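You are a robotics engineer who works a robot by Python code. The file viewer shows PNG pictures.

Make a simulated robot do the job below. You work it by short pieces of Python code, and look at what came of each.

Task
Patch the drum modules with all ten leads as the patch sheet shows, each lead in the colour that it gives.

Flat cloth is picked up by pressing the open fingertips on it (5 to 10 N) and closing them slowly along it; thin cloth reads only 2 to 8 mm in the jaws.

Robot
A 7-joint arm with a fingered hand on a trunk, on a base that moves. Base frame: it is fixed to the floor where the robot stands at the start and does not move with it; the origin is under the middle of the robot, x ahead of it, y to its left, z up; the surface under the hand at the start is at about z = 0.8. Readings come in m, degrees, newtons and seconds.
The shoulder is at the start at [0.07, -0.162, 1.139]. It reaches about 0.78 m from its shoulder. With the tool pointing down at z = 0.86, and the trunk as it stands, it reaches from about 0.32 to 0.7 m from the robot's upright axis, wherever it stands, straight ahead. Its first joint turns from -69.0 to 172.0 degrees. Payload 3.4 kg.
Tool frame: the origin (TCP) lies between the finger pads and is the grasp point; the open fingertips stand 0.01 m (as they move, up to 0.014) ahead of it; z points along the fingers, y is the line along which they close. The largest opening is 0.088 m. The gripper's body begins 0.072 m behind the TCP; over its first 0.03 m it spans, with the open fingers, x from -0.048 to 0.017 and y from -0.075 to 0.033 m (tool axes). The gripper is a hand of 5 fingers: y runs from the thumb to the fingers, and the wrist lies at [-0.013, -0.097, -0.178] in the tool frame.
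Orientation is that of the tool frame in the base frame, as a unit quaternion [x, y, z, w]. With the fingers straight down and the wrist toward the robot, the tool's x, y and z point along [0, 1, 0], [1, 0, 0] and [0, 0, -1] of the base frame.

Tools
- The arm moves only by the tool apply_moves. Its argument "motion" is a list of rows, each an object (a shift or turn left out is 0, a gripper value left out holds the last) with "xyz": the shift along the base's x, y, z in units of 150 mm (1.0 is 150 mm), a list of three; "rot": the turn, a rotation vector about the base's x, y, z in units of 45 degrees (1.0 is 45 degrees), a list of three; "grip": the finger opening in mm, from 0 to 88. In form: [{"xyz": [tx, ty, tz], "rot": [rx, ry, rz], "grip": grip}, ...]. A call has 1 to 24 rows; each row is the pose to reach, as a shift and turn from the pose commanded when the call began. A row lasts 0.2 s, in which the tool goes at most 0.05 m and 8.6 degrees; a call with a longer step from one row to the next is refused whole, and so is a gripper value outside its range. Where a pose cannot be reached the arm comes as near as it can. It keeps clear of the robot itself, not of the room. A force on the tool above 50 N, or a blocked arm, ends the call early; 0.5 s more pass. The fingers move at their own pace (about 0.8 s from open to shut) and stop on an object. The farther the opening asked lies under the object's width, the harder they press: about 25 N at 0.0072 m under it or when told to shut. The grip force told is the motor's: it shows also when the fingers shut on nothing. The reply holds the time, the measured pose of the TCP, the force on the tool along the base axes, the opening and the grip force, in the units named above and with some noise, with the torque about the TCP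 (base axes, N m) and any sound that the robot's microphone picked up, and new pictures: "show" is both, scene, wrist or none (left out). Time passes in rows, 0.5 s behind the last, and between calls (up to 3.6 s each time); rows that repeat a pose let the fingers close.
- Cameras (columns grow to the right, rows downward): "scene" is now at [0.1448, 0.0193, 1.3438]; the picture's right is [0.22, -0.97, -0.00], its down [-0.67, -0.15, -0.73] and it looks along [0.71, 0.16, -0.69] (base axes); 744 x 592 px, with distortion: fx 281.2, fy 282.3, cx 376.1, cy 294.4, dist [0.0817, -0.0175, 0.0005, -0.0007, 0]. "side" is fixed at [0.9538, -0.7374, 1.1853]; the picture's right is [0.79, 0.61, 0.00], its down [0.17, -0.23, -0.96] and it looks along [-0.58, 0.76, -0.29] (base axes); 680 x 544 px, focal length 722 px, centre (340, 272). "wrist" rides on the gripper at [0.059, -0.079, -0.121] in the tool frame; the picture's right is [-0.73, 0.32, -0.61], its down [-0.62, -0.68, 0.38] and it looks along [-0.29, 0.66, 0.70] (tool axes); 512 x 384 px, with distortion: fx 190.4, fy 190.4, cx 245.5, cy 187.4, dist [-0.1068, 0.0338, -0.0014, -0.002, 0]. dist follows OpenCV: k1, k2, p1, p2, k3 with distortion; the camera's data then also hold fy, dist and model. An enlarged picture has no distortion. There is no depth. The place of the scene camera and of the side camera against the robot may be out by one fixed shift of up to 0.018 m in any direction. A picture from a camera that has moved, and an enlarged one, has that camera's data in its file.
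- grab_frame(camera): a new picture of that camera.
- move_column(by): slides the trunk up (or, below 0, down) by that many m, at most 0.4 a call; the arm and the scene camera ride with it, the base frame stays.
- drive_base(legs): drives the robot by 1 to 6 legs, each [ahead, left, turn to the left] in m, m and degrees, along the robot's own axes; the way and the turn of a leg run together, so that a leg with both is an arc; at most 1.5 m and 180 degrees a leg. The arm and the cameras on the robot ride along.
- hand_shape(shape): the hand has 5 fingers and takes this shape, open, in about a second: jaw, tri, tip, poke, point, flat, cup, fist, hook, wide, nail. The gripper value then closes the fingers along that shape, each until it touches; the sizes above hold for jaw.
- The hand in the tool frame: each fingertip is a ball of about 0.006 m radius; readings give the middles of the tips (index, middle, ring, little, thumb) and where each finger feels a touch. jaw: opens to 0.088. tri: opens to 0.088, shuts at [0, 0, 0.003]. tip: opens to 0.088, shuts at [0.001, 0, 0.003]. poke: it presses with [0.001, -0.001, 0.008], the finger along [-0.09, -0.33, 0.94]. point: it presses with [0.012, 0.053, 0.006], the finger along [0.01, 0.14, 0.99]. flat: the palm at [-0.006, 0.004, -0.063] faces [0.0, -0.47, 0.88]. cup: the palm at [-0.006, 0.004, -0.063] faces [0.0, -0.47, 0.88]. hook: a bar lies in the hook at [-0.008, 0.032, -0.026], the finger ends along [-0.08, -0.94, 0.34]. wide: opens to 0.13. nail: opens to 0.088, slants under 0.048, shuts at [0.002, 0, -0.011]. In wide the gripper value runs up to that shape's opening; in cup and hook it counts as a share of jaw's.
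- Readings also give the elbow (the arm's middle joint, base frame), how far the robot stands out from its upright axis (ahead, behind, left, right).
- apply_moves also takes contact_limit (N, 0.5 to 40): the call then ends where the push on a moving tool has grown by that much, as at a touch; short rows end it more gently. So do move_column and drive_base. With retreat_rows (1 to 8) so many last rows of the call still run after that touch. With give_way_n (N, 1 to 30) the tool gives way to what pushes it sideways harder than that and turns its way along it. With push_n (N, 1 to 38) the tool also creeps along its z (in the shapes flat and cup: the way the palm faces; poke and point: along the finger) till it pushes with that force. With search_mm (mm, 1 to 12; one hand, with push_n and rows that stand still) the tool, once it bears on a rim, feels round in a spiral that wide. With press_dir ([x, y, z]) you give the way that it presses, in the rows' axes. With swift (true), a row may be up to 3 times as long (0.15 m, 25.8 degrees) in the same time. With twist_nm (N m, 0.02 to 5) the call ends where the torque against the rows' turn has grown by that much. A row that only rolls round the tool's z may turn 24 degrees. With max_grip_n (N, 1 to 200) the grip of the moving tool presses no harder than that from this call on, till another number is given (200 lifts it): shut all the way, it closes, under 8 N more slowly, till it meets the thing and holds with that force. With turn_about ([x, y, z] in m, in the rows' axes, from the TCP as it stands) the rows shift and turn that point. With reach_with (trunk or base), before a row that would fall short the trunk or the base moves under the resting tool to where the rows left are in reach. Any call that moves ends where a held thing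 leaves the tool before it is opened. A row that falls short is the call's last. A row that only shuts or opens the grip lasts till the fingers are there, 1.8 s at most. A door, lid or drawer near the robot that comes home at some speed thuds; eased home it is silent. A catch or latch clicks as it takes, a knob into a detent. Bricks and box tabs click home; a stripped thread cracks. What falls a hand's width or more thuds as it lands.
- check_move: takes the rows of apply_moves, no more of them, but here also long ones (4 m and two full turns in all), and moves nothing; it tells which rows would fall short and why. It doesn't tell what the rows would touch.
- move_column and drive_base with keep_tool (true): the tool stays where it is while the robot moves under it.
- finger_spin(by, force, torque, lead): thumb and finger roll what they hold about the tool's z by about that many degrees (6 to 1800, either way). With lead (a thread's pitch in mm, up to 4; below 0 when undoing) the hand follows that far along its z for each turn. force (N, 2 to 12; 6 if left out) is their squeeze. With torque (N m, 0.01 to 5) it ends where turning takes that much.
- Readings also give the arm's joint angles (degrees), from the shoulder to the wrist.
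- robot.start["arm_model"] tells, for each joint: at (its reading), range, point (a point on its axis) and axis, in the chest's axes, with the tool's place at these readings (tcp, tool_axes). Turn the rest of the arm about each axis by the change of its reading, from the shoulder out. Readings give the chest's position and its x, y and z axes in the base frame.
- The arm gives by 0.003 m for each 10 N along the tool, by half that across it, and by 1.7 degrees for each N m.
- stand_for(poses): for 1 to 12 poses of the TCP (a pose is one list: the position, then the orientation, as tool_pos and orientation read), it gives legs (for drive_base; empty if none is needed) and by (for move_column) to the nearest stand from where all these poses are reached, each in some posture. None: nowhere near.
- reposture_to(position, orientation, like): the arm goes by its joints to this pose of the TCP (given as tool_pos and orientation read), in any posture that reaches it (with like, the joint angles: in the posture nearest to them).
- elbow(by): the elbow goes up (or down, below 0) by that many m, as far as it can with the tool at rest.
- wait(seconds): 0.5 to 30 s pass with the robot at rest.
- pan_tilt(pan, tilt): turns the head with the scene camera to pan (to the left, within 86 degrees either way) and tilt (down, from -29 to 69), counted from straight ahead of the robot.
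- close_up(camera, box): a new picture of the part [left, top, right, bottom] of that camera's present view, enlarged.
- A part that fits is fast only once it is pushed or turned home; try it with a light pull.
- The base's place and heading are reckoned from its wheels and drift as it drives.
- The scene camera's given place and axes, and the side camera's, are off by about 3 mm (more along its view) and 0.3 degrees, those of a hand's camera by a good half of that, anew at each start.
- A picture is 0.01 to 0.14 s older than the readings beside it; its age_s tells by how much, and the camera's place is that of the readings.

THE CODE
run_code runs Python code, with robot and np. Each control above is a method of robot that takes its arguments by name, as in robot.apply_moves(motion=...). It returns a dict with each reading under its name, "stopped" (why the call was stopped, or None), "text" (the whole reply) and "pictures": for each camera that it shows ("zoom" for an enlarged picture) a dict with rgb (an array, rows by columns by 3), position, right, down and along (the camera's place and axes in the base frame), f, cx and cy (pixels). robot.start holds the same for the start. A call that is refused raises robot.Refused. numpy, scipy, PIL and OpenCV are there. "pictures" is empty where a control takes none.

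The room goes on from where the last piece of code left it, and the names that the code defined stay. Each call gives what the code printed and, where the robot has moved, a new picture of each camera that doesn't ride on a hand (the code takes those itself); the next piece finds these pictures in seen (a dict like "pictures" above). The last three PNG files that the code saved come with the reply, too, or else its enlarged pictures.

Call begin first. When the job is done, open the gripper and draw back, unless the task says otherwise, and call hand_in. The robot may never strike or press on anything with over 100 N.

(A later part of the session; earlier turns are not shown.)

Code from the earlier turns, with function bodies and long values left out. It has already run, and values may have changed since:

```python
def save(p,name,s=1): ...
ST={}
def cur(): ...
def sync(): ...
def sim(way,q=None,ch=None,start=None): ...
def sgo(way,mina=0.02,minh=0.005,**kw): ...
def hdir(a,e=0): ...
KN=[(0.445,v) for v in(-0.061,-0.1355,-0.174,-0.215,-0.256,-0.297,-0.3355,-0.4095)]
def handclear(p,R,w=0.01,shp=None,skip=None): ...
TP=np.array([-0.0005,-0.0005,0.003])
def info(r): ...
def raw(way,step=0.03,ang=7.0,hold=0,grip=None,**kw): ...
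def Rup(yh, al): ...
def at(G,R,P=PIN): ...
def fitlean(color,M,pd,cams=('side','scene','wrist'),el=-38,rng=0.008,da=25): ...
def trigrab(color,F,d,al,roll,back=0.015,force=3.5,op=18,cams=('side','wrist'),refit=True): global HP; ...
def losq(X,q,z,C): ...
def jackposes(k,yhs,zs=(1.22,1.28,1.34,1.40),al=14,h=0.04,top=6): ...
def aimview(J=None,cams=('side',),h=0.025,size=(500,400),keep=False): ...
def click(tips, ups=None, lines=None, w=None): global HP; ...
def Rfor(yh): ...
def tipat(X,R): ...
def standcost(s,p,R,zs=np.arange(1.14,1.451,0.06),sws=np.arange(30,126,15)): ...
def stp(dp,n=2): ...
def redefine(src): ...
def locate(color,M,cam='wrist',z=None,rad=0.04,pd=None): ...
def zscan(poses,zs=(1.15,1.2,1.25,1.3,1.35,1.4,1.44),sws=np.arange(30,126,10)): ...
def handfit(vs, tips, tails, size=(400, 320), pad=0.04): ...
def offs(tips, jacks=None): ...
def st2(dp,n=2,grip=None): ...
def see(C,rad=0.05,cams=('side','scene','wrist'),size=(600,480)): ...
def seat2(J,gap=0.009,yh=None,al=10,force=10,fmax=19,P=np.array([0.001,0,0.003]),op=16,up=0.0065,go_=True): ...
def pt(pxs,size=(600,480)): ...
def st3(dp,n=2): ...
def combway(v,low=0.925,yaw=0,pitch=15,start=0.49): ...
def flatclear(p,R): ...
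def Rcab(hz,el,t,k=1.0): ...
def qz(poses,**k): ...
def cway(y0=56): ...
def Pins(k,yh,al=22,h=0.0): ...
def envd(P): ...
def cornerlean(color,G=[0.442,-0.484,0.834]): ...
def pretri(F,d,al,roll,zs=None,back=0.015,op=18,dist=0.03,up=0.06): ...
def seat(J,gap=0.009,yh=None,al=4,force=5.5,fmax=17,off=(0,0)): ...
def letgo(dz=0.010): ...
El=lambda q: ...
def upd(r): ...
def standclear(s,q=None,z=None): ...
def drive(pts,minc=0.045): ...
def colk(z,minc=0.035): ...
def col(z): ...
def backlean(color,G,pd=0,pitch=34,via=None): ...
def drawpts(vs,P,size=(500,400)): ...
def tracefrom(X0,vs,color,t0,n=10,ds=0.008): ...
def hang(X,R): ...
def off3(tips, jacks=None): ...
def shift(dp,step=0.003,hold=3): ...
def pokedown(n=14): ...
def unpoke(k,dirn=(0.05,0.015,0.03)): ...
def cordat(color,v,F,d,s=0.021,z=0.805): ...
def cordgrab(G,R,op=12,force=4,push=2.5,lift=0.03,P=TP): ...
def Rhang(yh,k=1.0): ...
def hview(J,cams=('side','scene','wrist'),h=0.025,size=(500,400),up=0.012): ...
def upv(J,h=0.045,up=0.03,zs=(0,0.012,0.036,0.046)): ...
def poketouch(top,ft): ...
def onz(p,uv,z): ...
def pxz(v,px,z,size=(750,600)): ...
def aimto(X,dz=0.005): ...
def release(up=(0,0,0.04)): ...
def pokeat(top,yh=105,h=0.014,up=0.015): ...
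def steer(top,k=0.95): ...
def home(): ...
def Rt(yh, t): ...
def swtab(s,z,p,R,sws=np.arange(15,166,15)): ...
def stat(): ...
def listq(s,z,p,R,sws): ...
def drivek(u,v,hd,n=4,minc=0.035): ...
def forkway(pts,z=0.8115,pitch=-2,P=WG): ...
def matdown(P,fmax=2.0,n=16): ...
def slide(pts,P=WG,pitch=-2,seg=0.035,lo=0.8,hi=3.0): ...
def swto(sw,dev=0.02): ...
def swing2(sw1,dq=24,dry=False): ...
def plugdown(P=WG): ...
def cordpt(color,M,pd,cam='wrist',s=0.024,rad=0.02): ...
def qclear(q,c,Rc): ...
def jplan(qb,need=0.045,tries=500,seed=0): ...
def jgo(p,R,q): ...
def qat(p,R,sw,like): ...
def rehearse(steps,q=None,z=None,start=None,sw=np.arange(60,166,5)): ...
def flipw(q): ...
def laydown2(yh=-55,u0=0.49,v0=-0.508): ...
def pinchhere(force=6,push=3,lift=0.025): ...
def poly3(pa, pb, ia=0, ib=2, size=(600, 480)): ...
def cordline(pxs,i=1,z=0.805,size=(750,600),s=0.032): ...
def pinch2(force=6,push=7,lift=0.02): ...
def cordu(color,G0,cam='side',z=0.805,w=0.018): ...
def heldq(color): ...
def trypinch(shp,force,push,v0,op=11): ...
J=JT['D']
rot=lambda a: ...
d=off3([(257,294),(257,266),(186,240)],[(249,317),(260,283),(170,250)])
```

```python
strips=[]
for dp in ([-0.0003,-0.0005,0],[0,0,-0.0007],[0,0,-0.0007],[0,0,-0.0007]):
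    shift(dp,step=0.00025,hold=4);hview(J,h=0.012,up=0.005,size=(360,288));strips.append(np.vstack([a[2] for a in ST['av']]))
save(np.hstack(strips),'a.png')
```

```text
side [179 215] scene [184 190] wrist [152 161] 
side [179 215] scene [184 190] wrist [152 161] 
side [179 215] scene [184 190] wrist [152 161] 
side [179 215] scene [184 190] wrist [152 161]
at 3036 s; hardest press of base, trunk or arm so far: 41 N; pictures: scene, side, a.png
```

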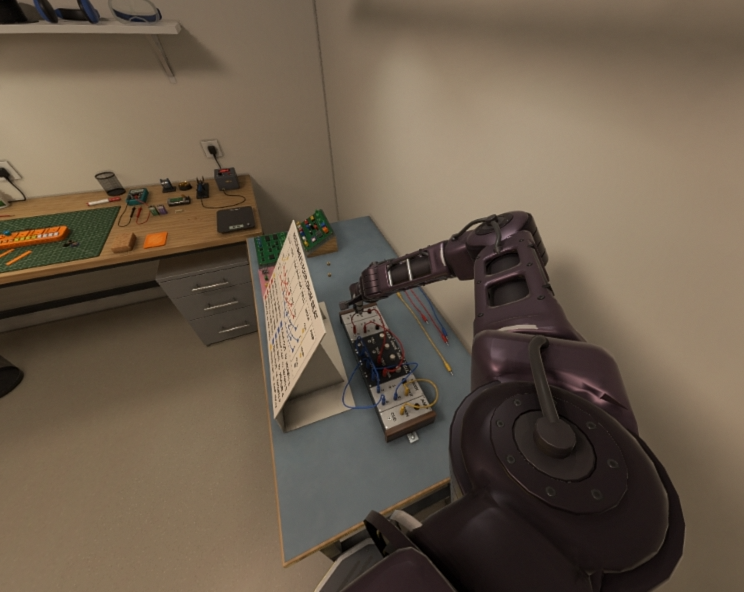

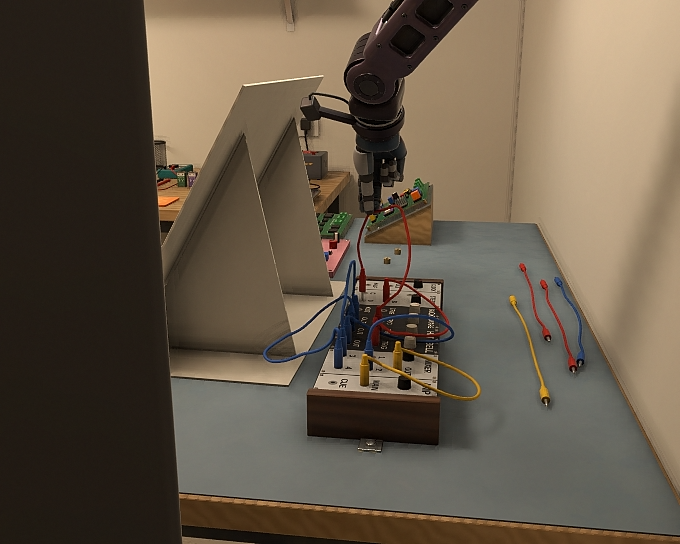

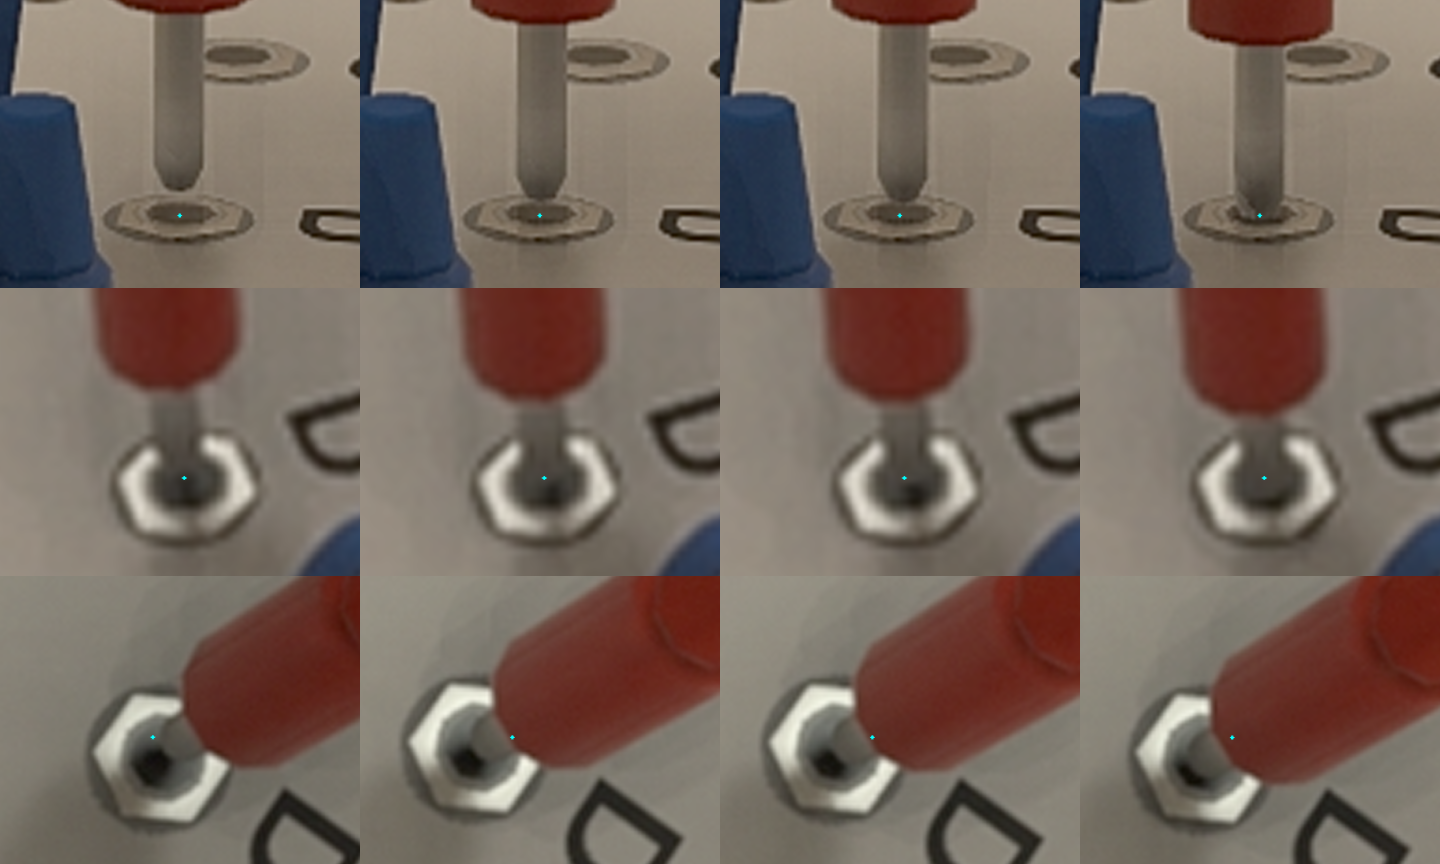

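```python
strips=[]
for dp in ([0,0,-0.0007],[0,0,-0.0007],[0,0,-0.0008],[0,0,-0.0008]):
    shift(dp,step=0.00025,hold=3);hview(J,h=0.016,up=0.008,size=(360,288));strips.append(np.vstack([a[2] for a in ST['av']]))
save(np.hstack(strips),'a.png')
```

```text
side [179 229] scene [185 199] wrist [146 165] 
side [179 229] scene [185 199] wrist [146 165] 
side [179 229] scene [185 199] wrist [146 164] 
side [179 229] scene [185 199] wrist [146 164]
at 3042 s; hardest press of base, trunk or arm so far: 41 N; pictures: scene, side, a.png
```

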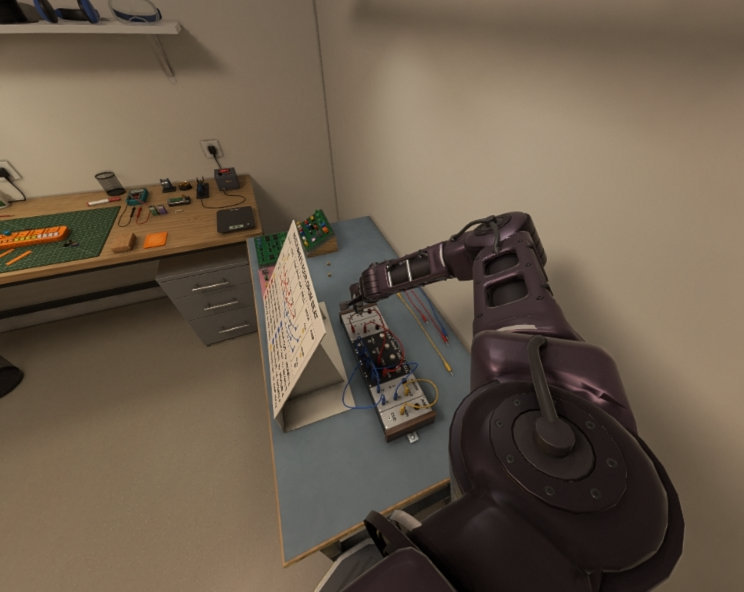

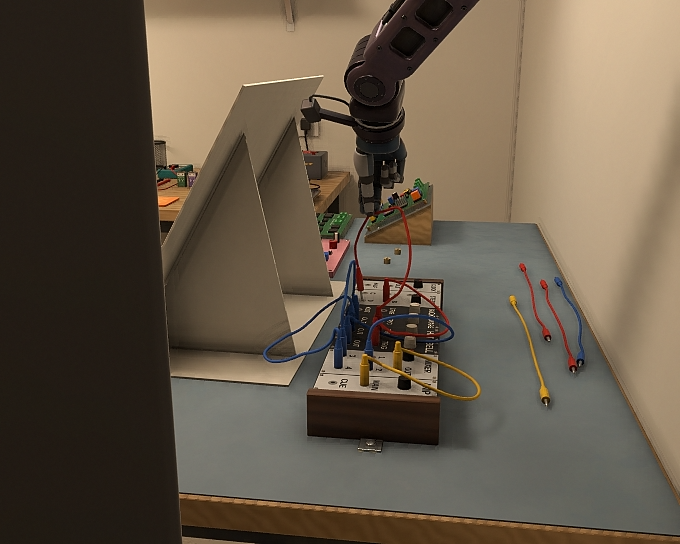

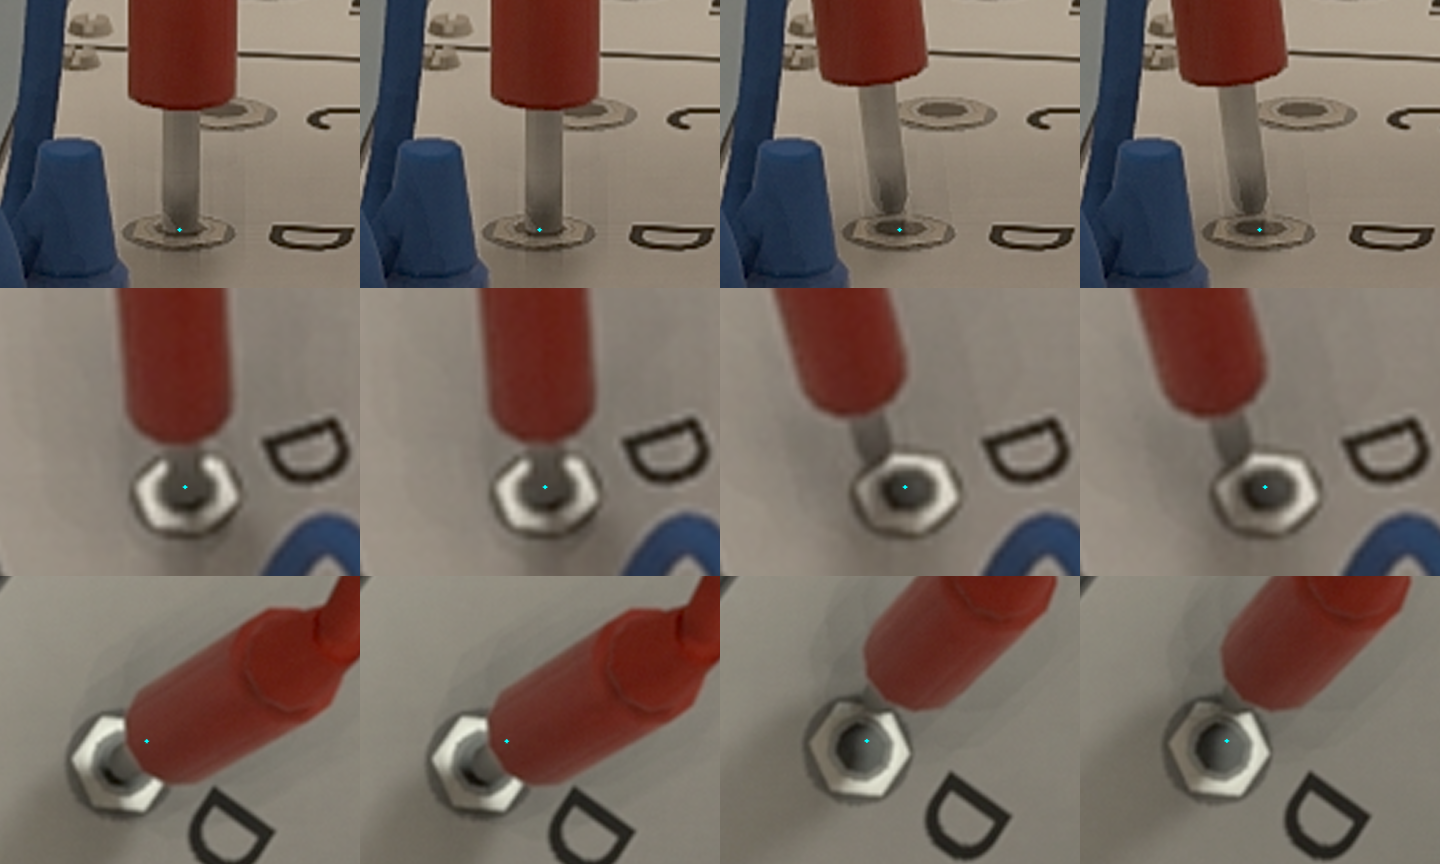

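```python
shift([0,0,0.0055],step=0.0007,hold=10);print(heldq('r'));hview(J,h=0.016,up=0.008)
```

```text
1127
side [249 318] scene [256 276] wrist [203 228]
at 3045 s; hardest press of base, trunk or arm so far: 41 N; pictures: scene, side, a.png
```

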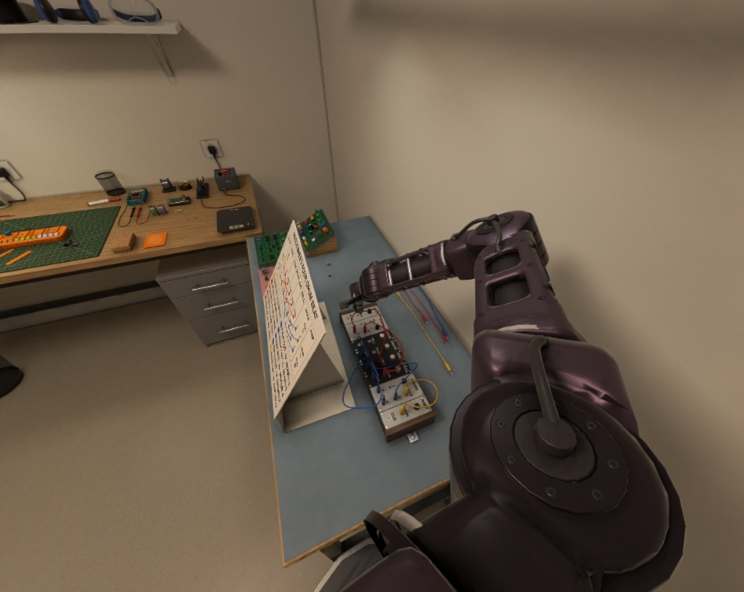

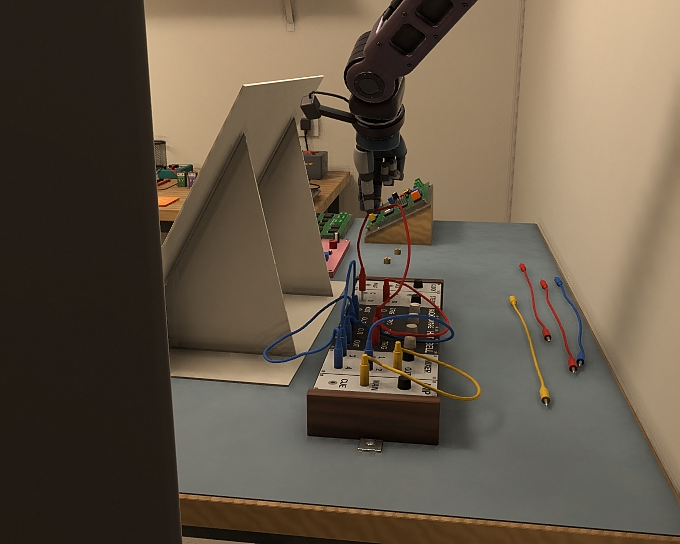

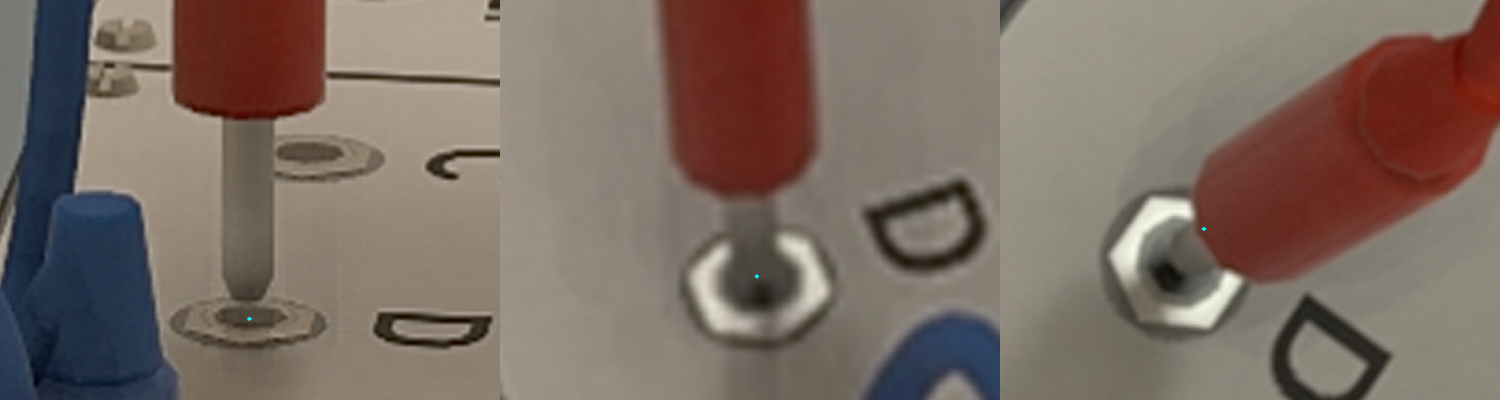

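```python
p,R=ST['cmd'];r=raw([(p+[0.0001,0,-0.007],R)],step=0.01,hold=3);upv(J,h=0.035,up=0.022)
```

```text
side [249 349] scene [258 295] wrist [190 236]
at 3046 s; hardest press of base, trunk or arm so far: 41 N; pictures: scene, side, a.png
```

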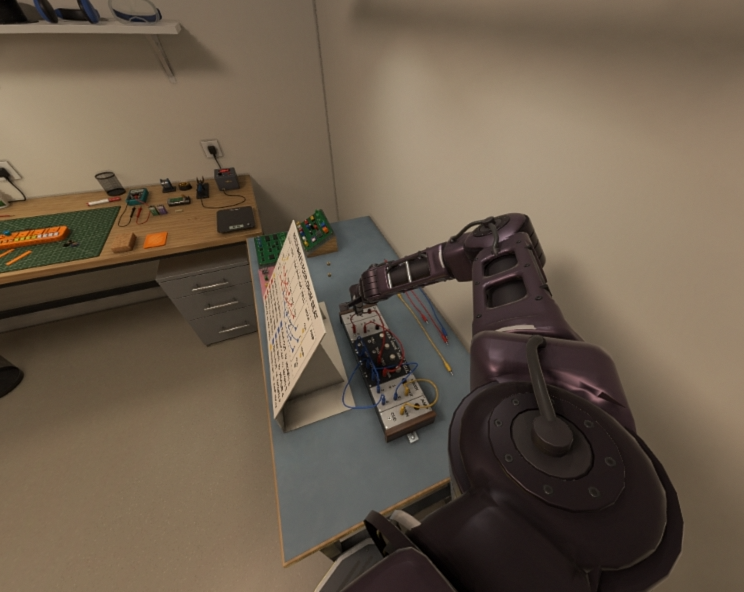

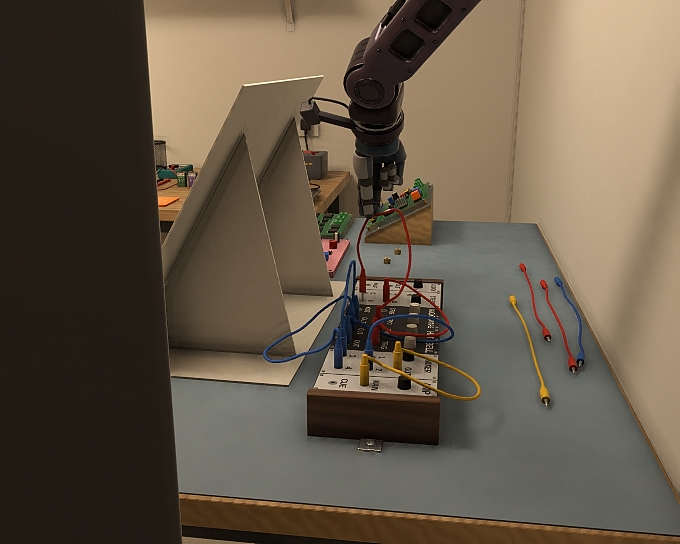

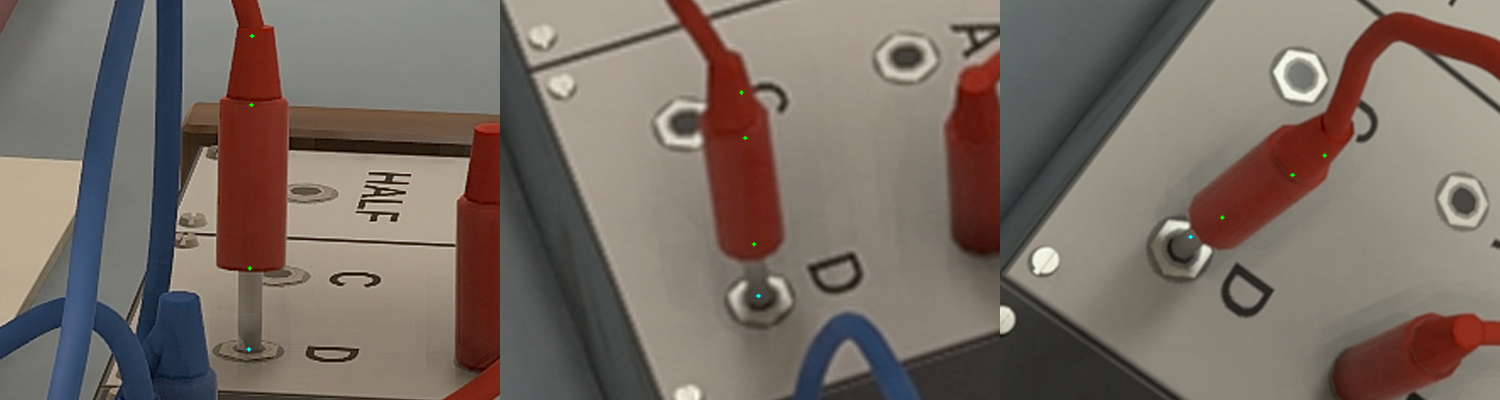

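```python
p,R=ST['cmd'];X=p+R@TP;T0=J+[0,0.003,0.045];print(X-T0,np.linalg.norm(X-T0))
def arcpt(el,az,r): return T0+r*hdir(az,el)
way=[at(arcpt(62,-50,0.092),Rup(90,0),TP),at(arcpt(50,-36,0.091),Rup(88,0),TP)];print([w[0].round(3) for w in way],sim(way))
sgo(way,step=0.004,ang=2,hold=2,quiet=True);print(heldq('r'));see(J+[0.035,-0.015,0.06],0.075)
```

```text
[ 0.0096 -0.0327  0.0907] 0.09692056156590953
[array([ 0.392, -0.165,  0.978]), array([ 0.412, -0.166,  0.966])] {'q': array([  72.,   68., -114.,   81.,   36.,  -30.,   85.]), 'arm': 0.097, 'hand': 0.068, 'marg': 33, 'err': 0.0, 'jump': 2, 'sw': 122}
1200
at 3049 s; hardest press of base, trunk or arm so far: 41 N; pictures: scene, side, a.png
```

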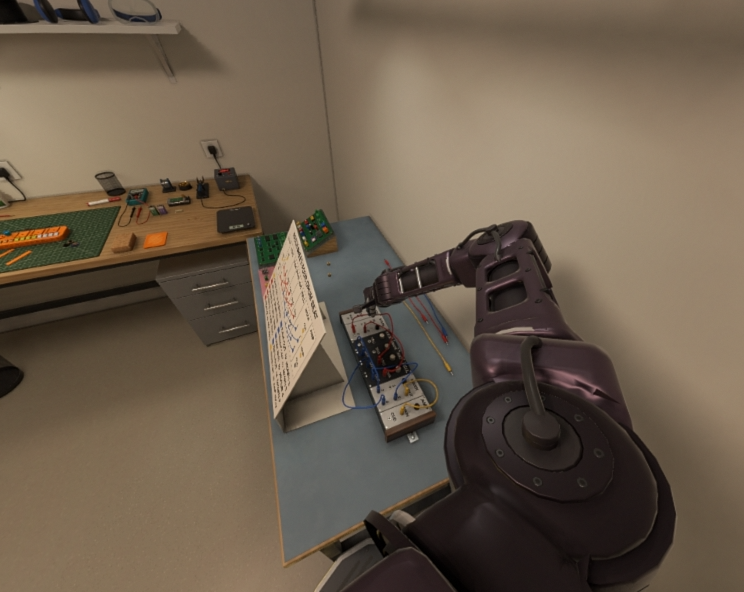

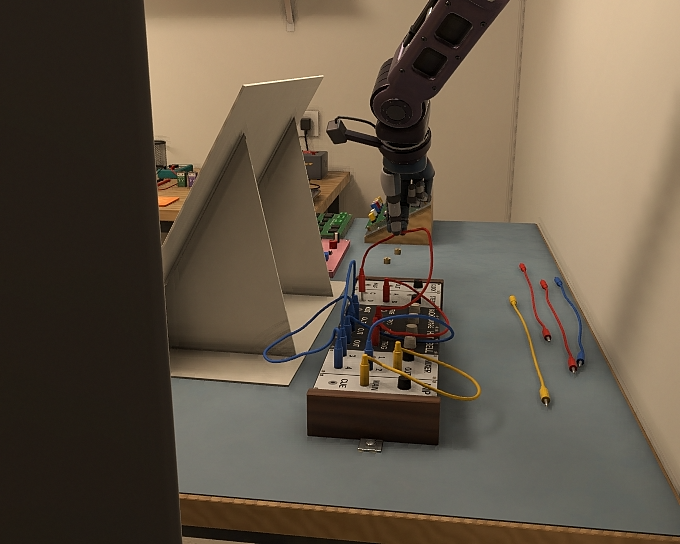

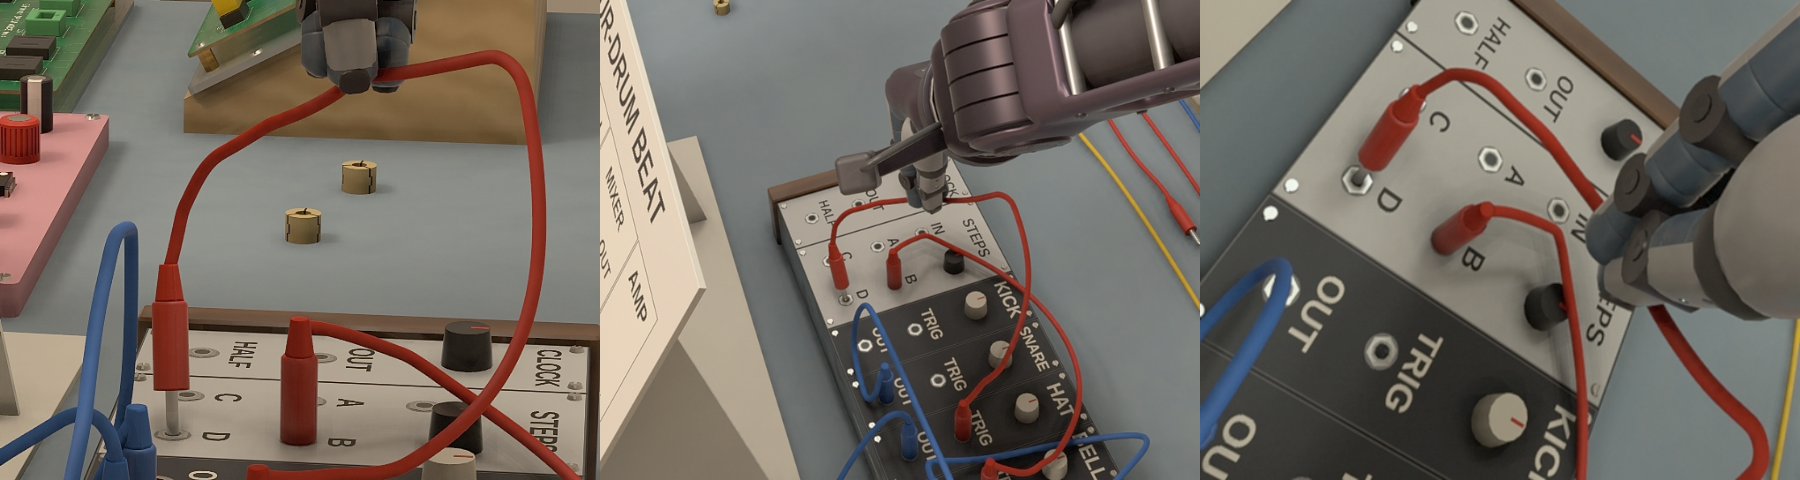

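```python
way=[at(arcpt(36,-33,0.092),Rup(84,0),TP),at(arcpt(22,-32,0.092),Rup(80,0),TP)];print([w[0].round(3) for w in way],sim(way))
sgo(way,step=0.004,ang=2,hold=2,quiet=True);print(heldq('r'));see(J+[0.05,-0.03,0.04],0.085)
```

```text
[array([ 0.427, -0.172,  0.951]), array([ 0.437, -0.177,  0.931])] {'q': array([  63.,   66., -111.,   77.,   29.,  -31.,   97.]), 'arm': 0.121, 'hand': 0.103, 'marg': 35, 'err': 0.0, 'jump': 7, 'sw': 125}
1219
at 3052 s; hardest press of base, trunk or arm so far: 41 N; pictures: scene, side, a.png
```

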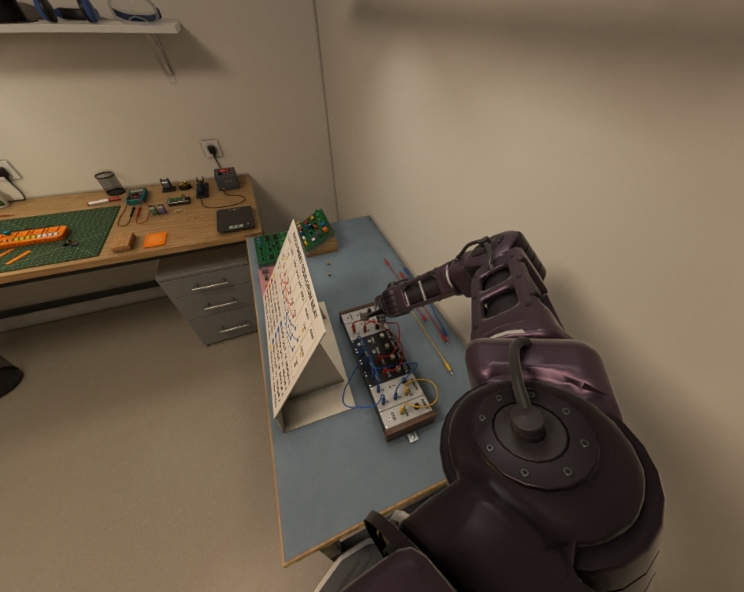

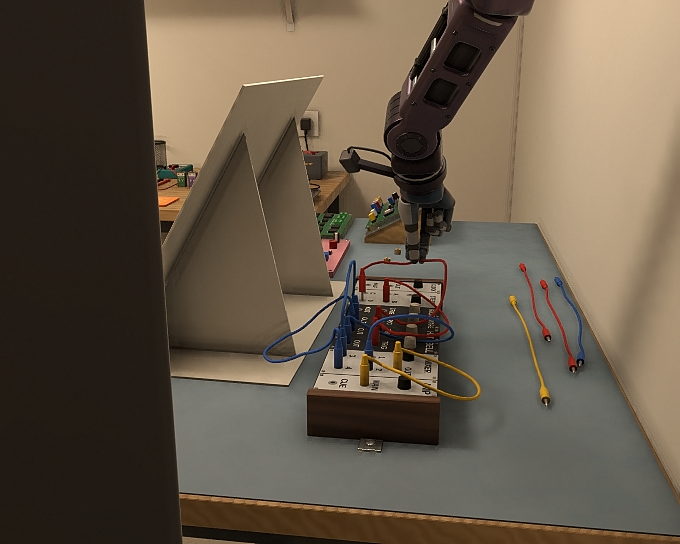

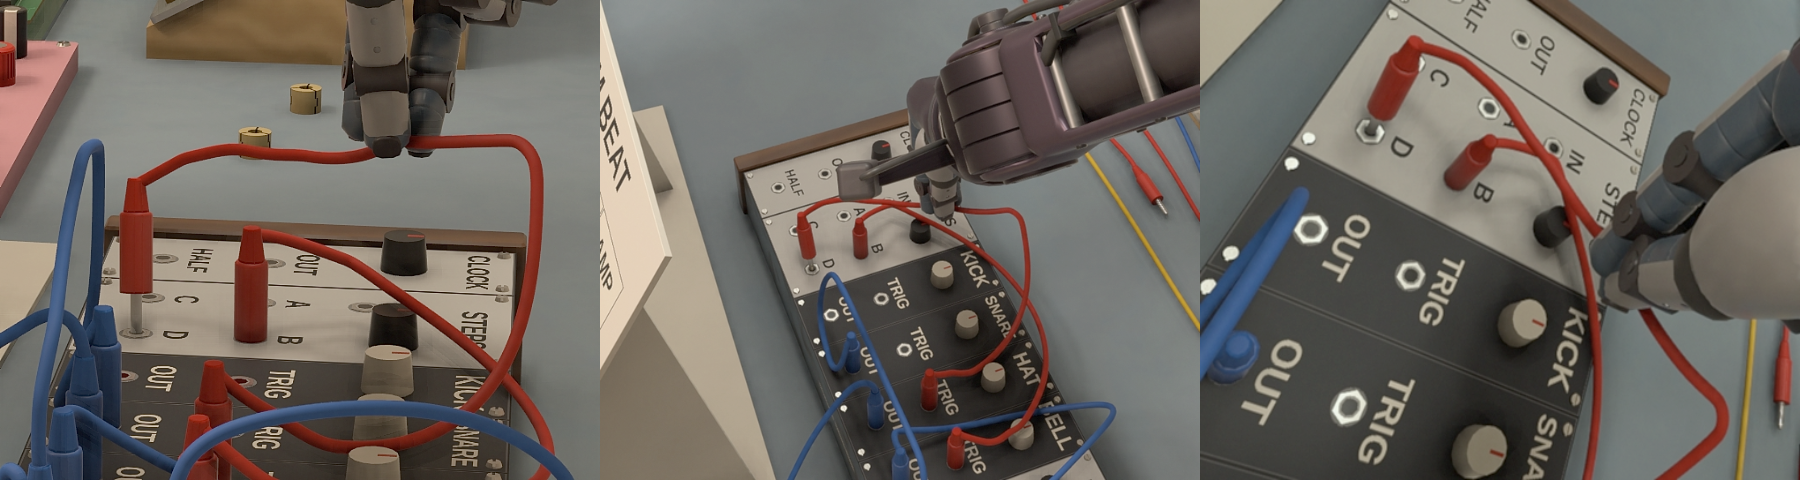

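```python
way=[at(arcpt(12,-44,0.093),Rup(72,0),TP),at(arcpt(0,-44,0.093),Rup(70,0),TP)];print([w[0].round(3) for w in way],sim(way),handclear(*way[-1],0.01,'tri'))
sgo(way,step=0.004,ang=2,hold=2,quiet=True);release();see(J+[0.05,-0.04,0.03],0.085)
```

```text
[array([ 0.43 , -0.195,  0.916]), array([ 0.432, -0.196,  0.897])] {'q': array([  58.,   62., -110.,   76.,   24.,  -39.,  112.]), 'arm': 0.117, 'hand': 0.081, 'marg': 35, 'err': 0.0, 'jump': 6, 'sw': 126} [(26.3, 'knob', [-8, 11, 3]), (39.7, 'case', [0, -12, 3]), (44.6, 'H_T', [0, -20, -14])]
w 0.0102 g 0.0 F [ 0.3 -0.2 -1.2] tips [[7.9, 10.8, 3.9], [-6.4, 11.6, 2.6], [0.3, -11.8, 1.1]] touch [None, None, None]
at 3059 s; hardest press of base, trunk or arm so far: 41 N; pictures: scene, side, a.png
```

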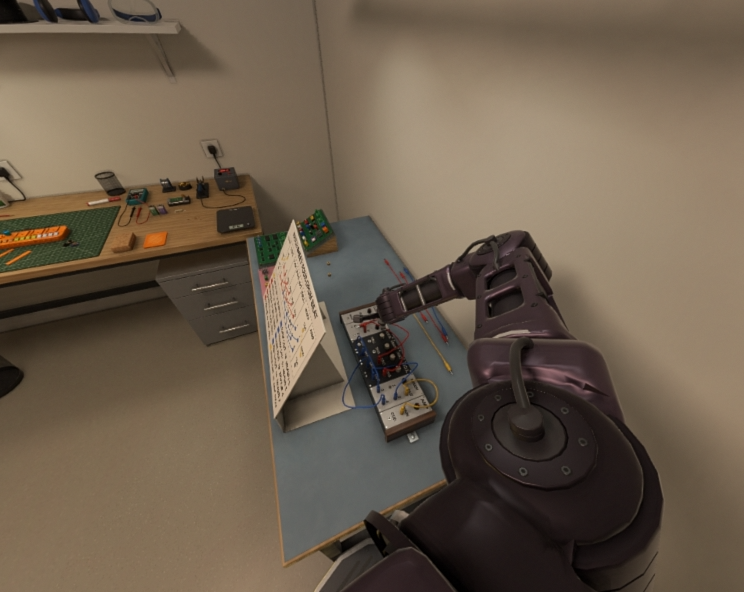

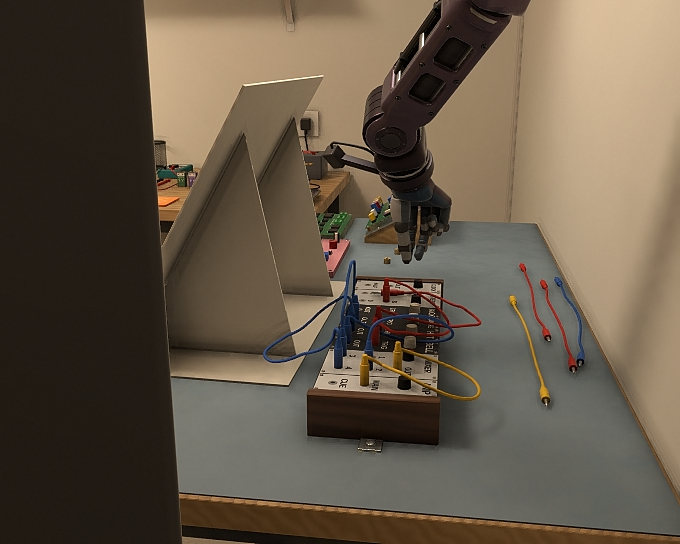

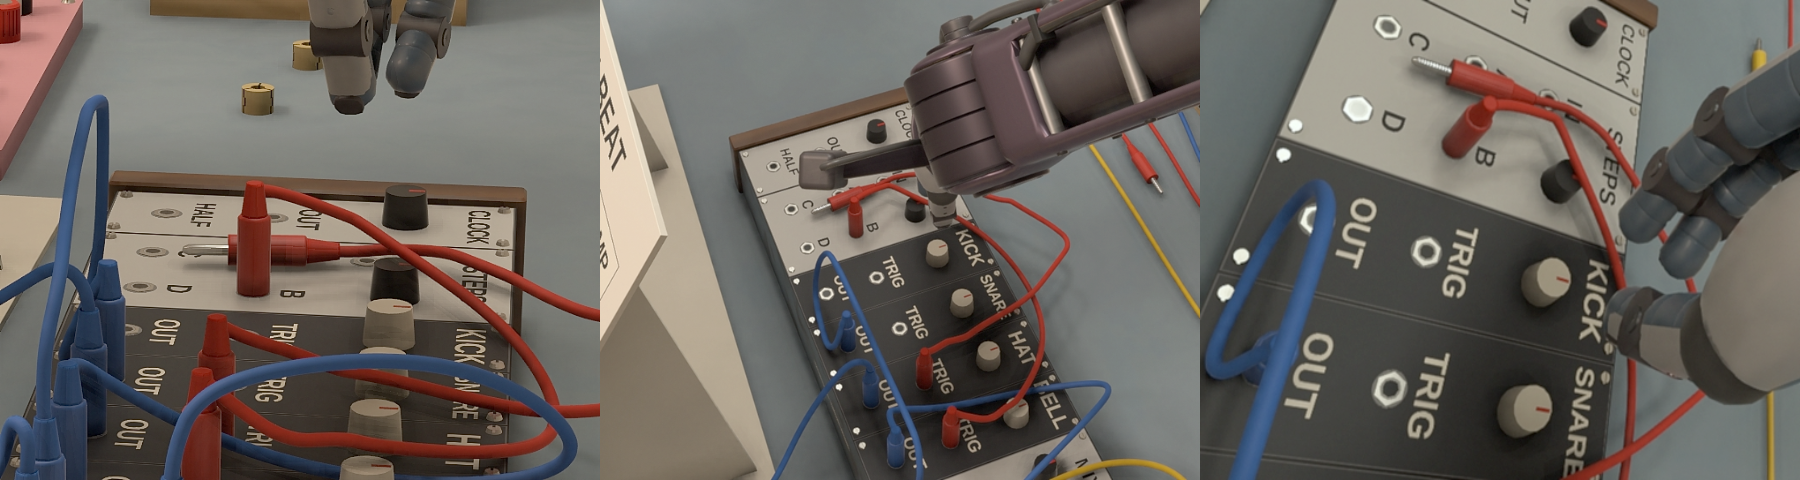

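```python
sgo([at([0.49,-0.13,0.965],Rup(90,0),TP)],step=0.012,ang=4,hold=2,quiet=True);stat();see([0.445,-0.115,0.86],0.055)
```

```text
z 1.372 sw 136 clear [0.133 0.155] [78, 65, -131, 60, 78, -10, 47] [ 0.49  -0.131  0.967]
at 3062 s; hardest press of base, trunk or arm so far: 41 N; pictures: scene, side, a.png
```

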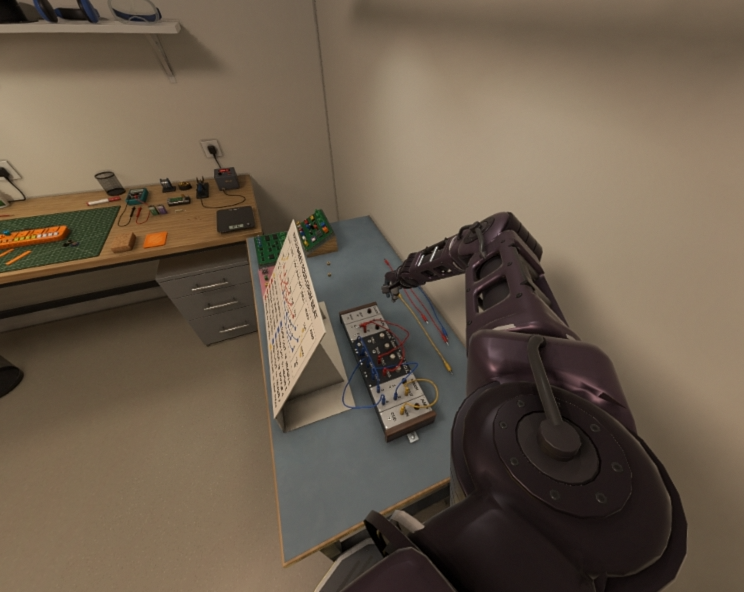

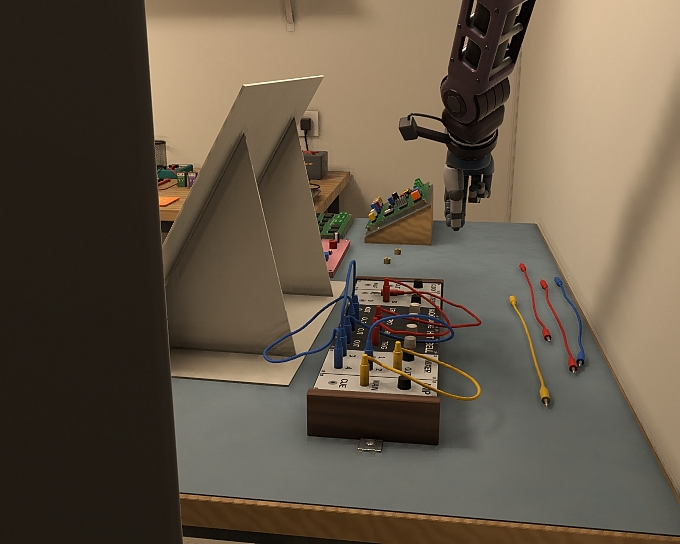

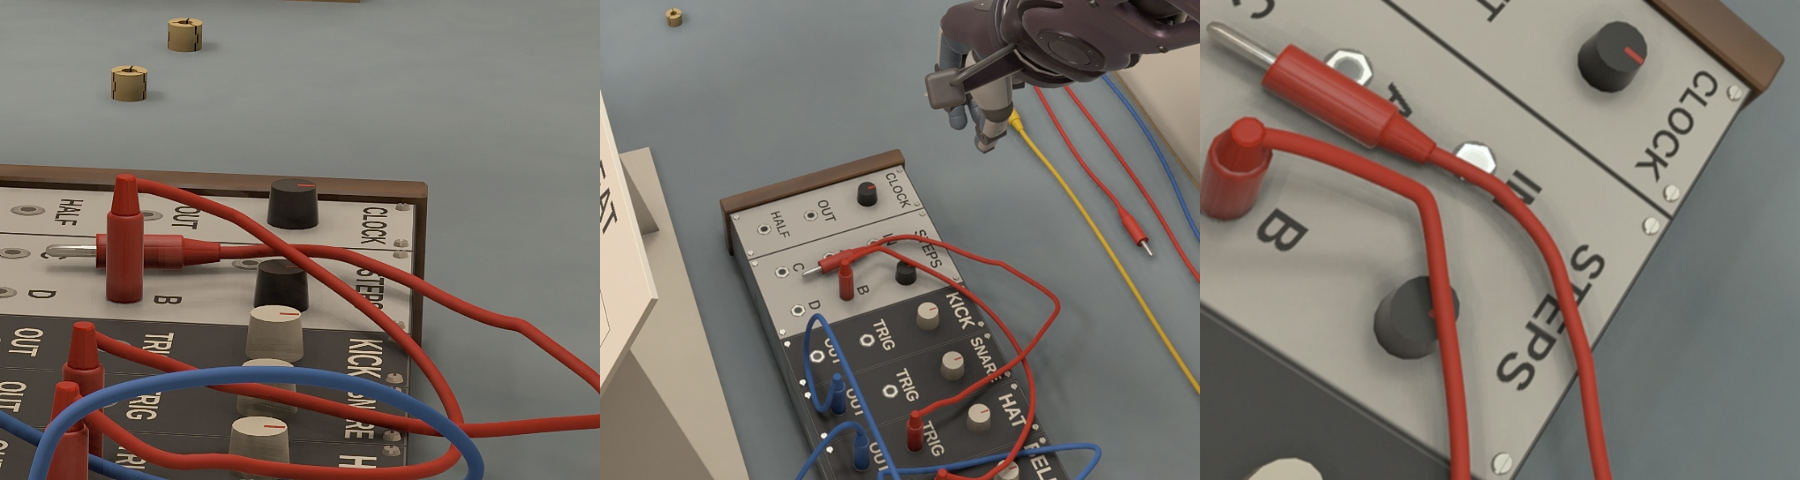

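```python
sd=[(218,251),(270,251),(310,251),(345,255),(390,274),(440,298),(515,323),(560,355),(598,385)]
C3=poly3([(1428,151),(1465,170),(1500,192),(1530,222),(1553,258),(1572,315),(1587,380),(1602,475)],sd,2,0)
print(np.r_[0,np.cumsum(np.linalg.norm(np.diff(C3,axis=0),axis=1))].round(3))
print('red3');_=poly3([(1280,142),(1350,168),(1422,198),(1438,270),(1450,360)],[(135,185),(180,199),(230,215),(300,262),(380,330),(440,385)],2,0)
print(pt([(47,251),(804,277),(1210,30)]))
```

```text
[ 0.4219 -0.1091  0.8543] [0.7 0.7]
[ 0.4295 -0.1077  0.8542] [0.1 0.1]
[ 0.4381 -0.1072  0.8544] [0. 0.]
[ 0.4469 -0.1091  0.8555] [0.1 0.1]
[ 0.4554 -0.1128  0.8562] [0. 0.]
[ 0.4656 -0.12    0.8552] [0.1 0.1]
[ 0.4763 -0.1287  0.8535] [0. 0.]
[ 0.4897 -0.1425  0.8531] [0.1 0.1]
[0.    0.008 0.016 0.025 0.035 0.047 0.061 0.08 ]
red3
[ 0.4022 -0.1337  0.8796] [0. 0.]
[ 0.4134 -0.1288  0.8749] [0. 0.]
[ 0.4264 -0.1236  0.8694] [0.1 0.1]
[ 0.4373 -0.1314  0.865 ] [0.1 0.1]
[ 0.4494 -0.1424  0.8605] [0.1 0.1]
(array([ 0.3761, -0.1154,  0.8542]), array([0. , 0.5, 0.6]))
at 3062 s; hardest press of base, trunk or arm so far: 41 N; pictures: none, as the robot has not moved
```

```python
print(np.round(KN,4)[:3]);R=Rup(57,0);G=np.array([0.4625,-0.1172])+0.0012*hdir(57)[:2]
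way=[at([*G,0.92],R,TP),at([*G,0.875],R,TP),at([*G,0.8572],R,TP)];print(sim(way),handclear(*way[-1],0.007,'tri'))
sgo(way[:2],step=0.01,ang=3,hold=1,quiet=True,grip=7);r=raw(way[2:],step=0.002,hold=1,contact_limit=2.5);info(r);stat();see([*G,0.857],0.035)
```

```text
[[ 0.445  -0.061 ]
 [ 0.445  -0.1355]
 [ 0.445  -0.174 ]]
{'q': array([  50.,   34., -111.,   11.,   86.,  -23.,   64.]), 'arm': 0.093, 'hand': 0.045, 'marg': 9, 'err': 0.0145, 'jump': 20, 'sw': -45} [(-0.5, 'knob', [0, -14, -6]), (3.2, 'case', [0, -10, 3]), (35.5, 'B', [3, -26, -41])]
w 0.0078 g 0.1 F [-0.3  0.2  0.9] tips [[6.9, 8.7, 3.8], [-6.6, 9.7, 3.3], [-0.3, -9.7, 1.6]] touch [None, None, None]  
z 1.372 sw 126 clear [0.094 0.052] [50, 35, -104, 14, 76, -24, 67] [ 0.464 -0.117  0.862]
at 3069 s; hardest press of base, trunk or arm so far: 41 N; pictures: scene, side, a.png
```

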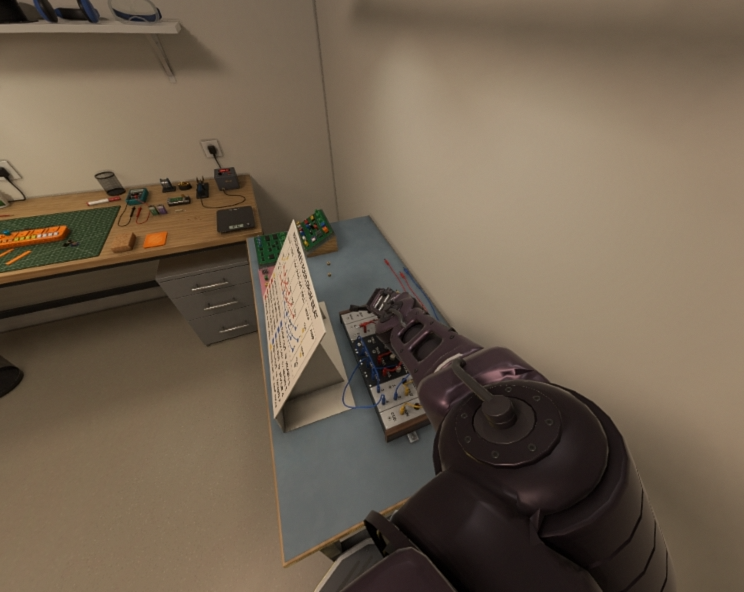

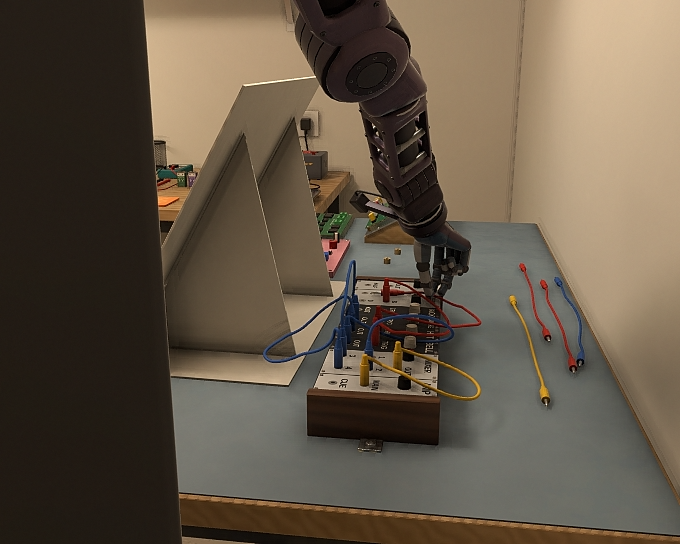

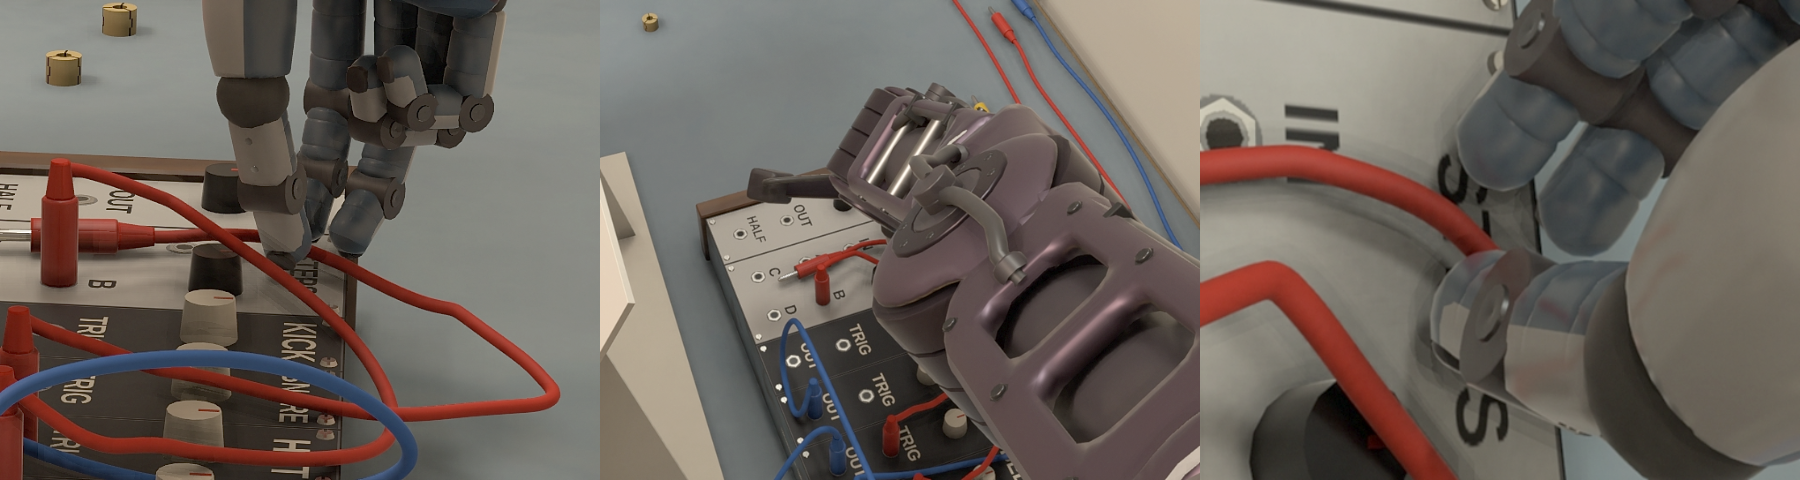

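```python
sync();raw([at([*G,0.885],R,TP)],step=0.005,hold=1);colk(1.31);stat()
G=G-0.003*hdir(-33)[:2]
sgo([at([*G,0.864],R,TP)],step=0.005,quiet=True,hold=1);r=raw([at([*G,0.8562],R,TP)],step=0.0015,hold=1,contact_limit=2.5);info(r);print(cur()[0]+R@TP)
see([*G,0.857],0.03,cams=('side','wrist'),size=(750,600))
```

```text
z 1.312 sw 126 clear [0.132 0.077] [70, 56, -117, 57, 54, -38, 95] [ 0.463 -0.117  0.89 ]
w 0.0078 g 0.2 F [-0.2 -0.3 -0.7] tips [[6.9, 8.7, 3.8], [-6.6, 9.7, 3.3], [-0.3, -9.7, 1.6]] touch [None, None, None]  
[ 0.4603 -0.1148  0.858 ]
at 3075 s; hardest press of base, trunk or arm so far: 41 N; pictures: scene, side, a.png
```

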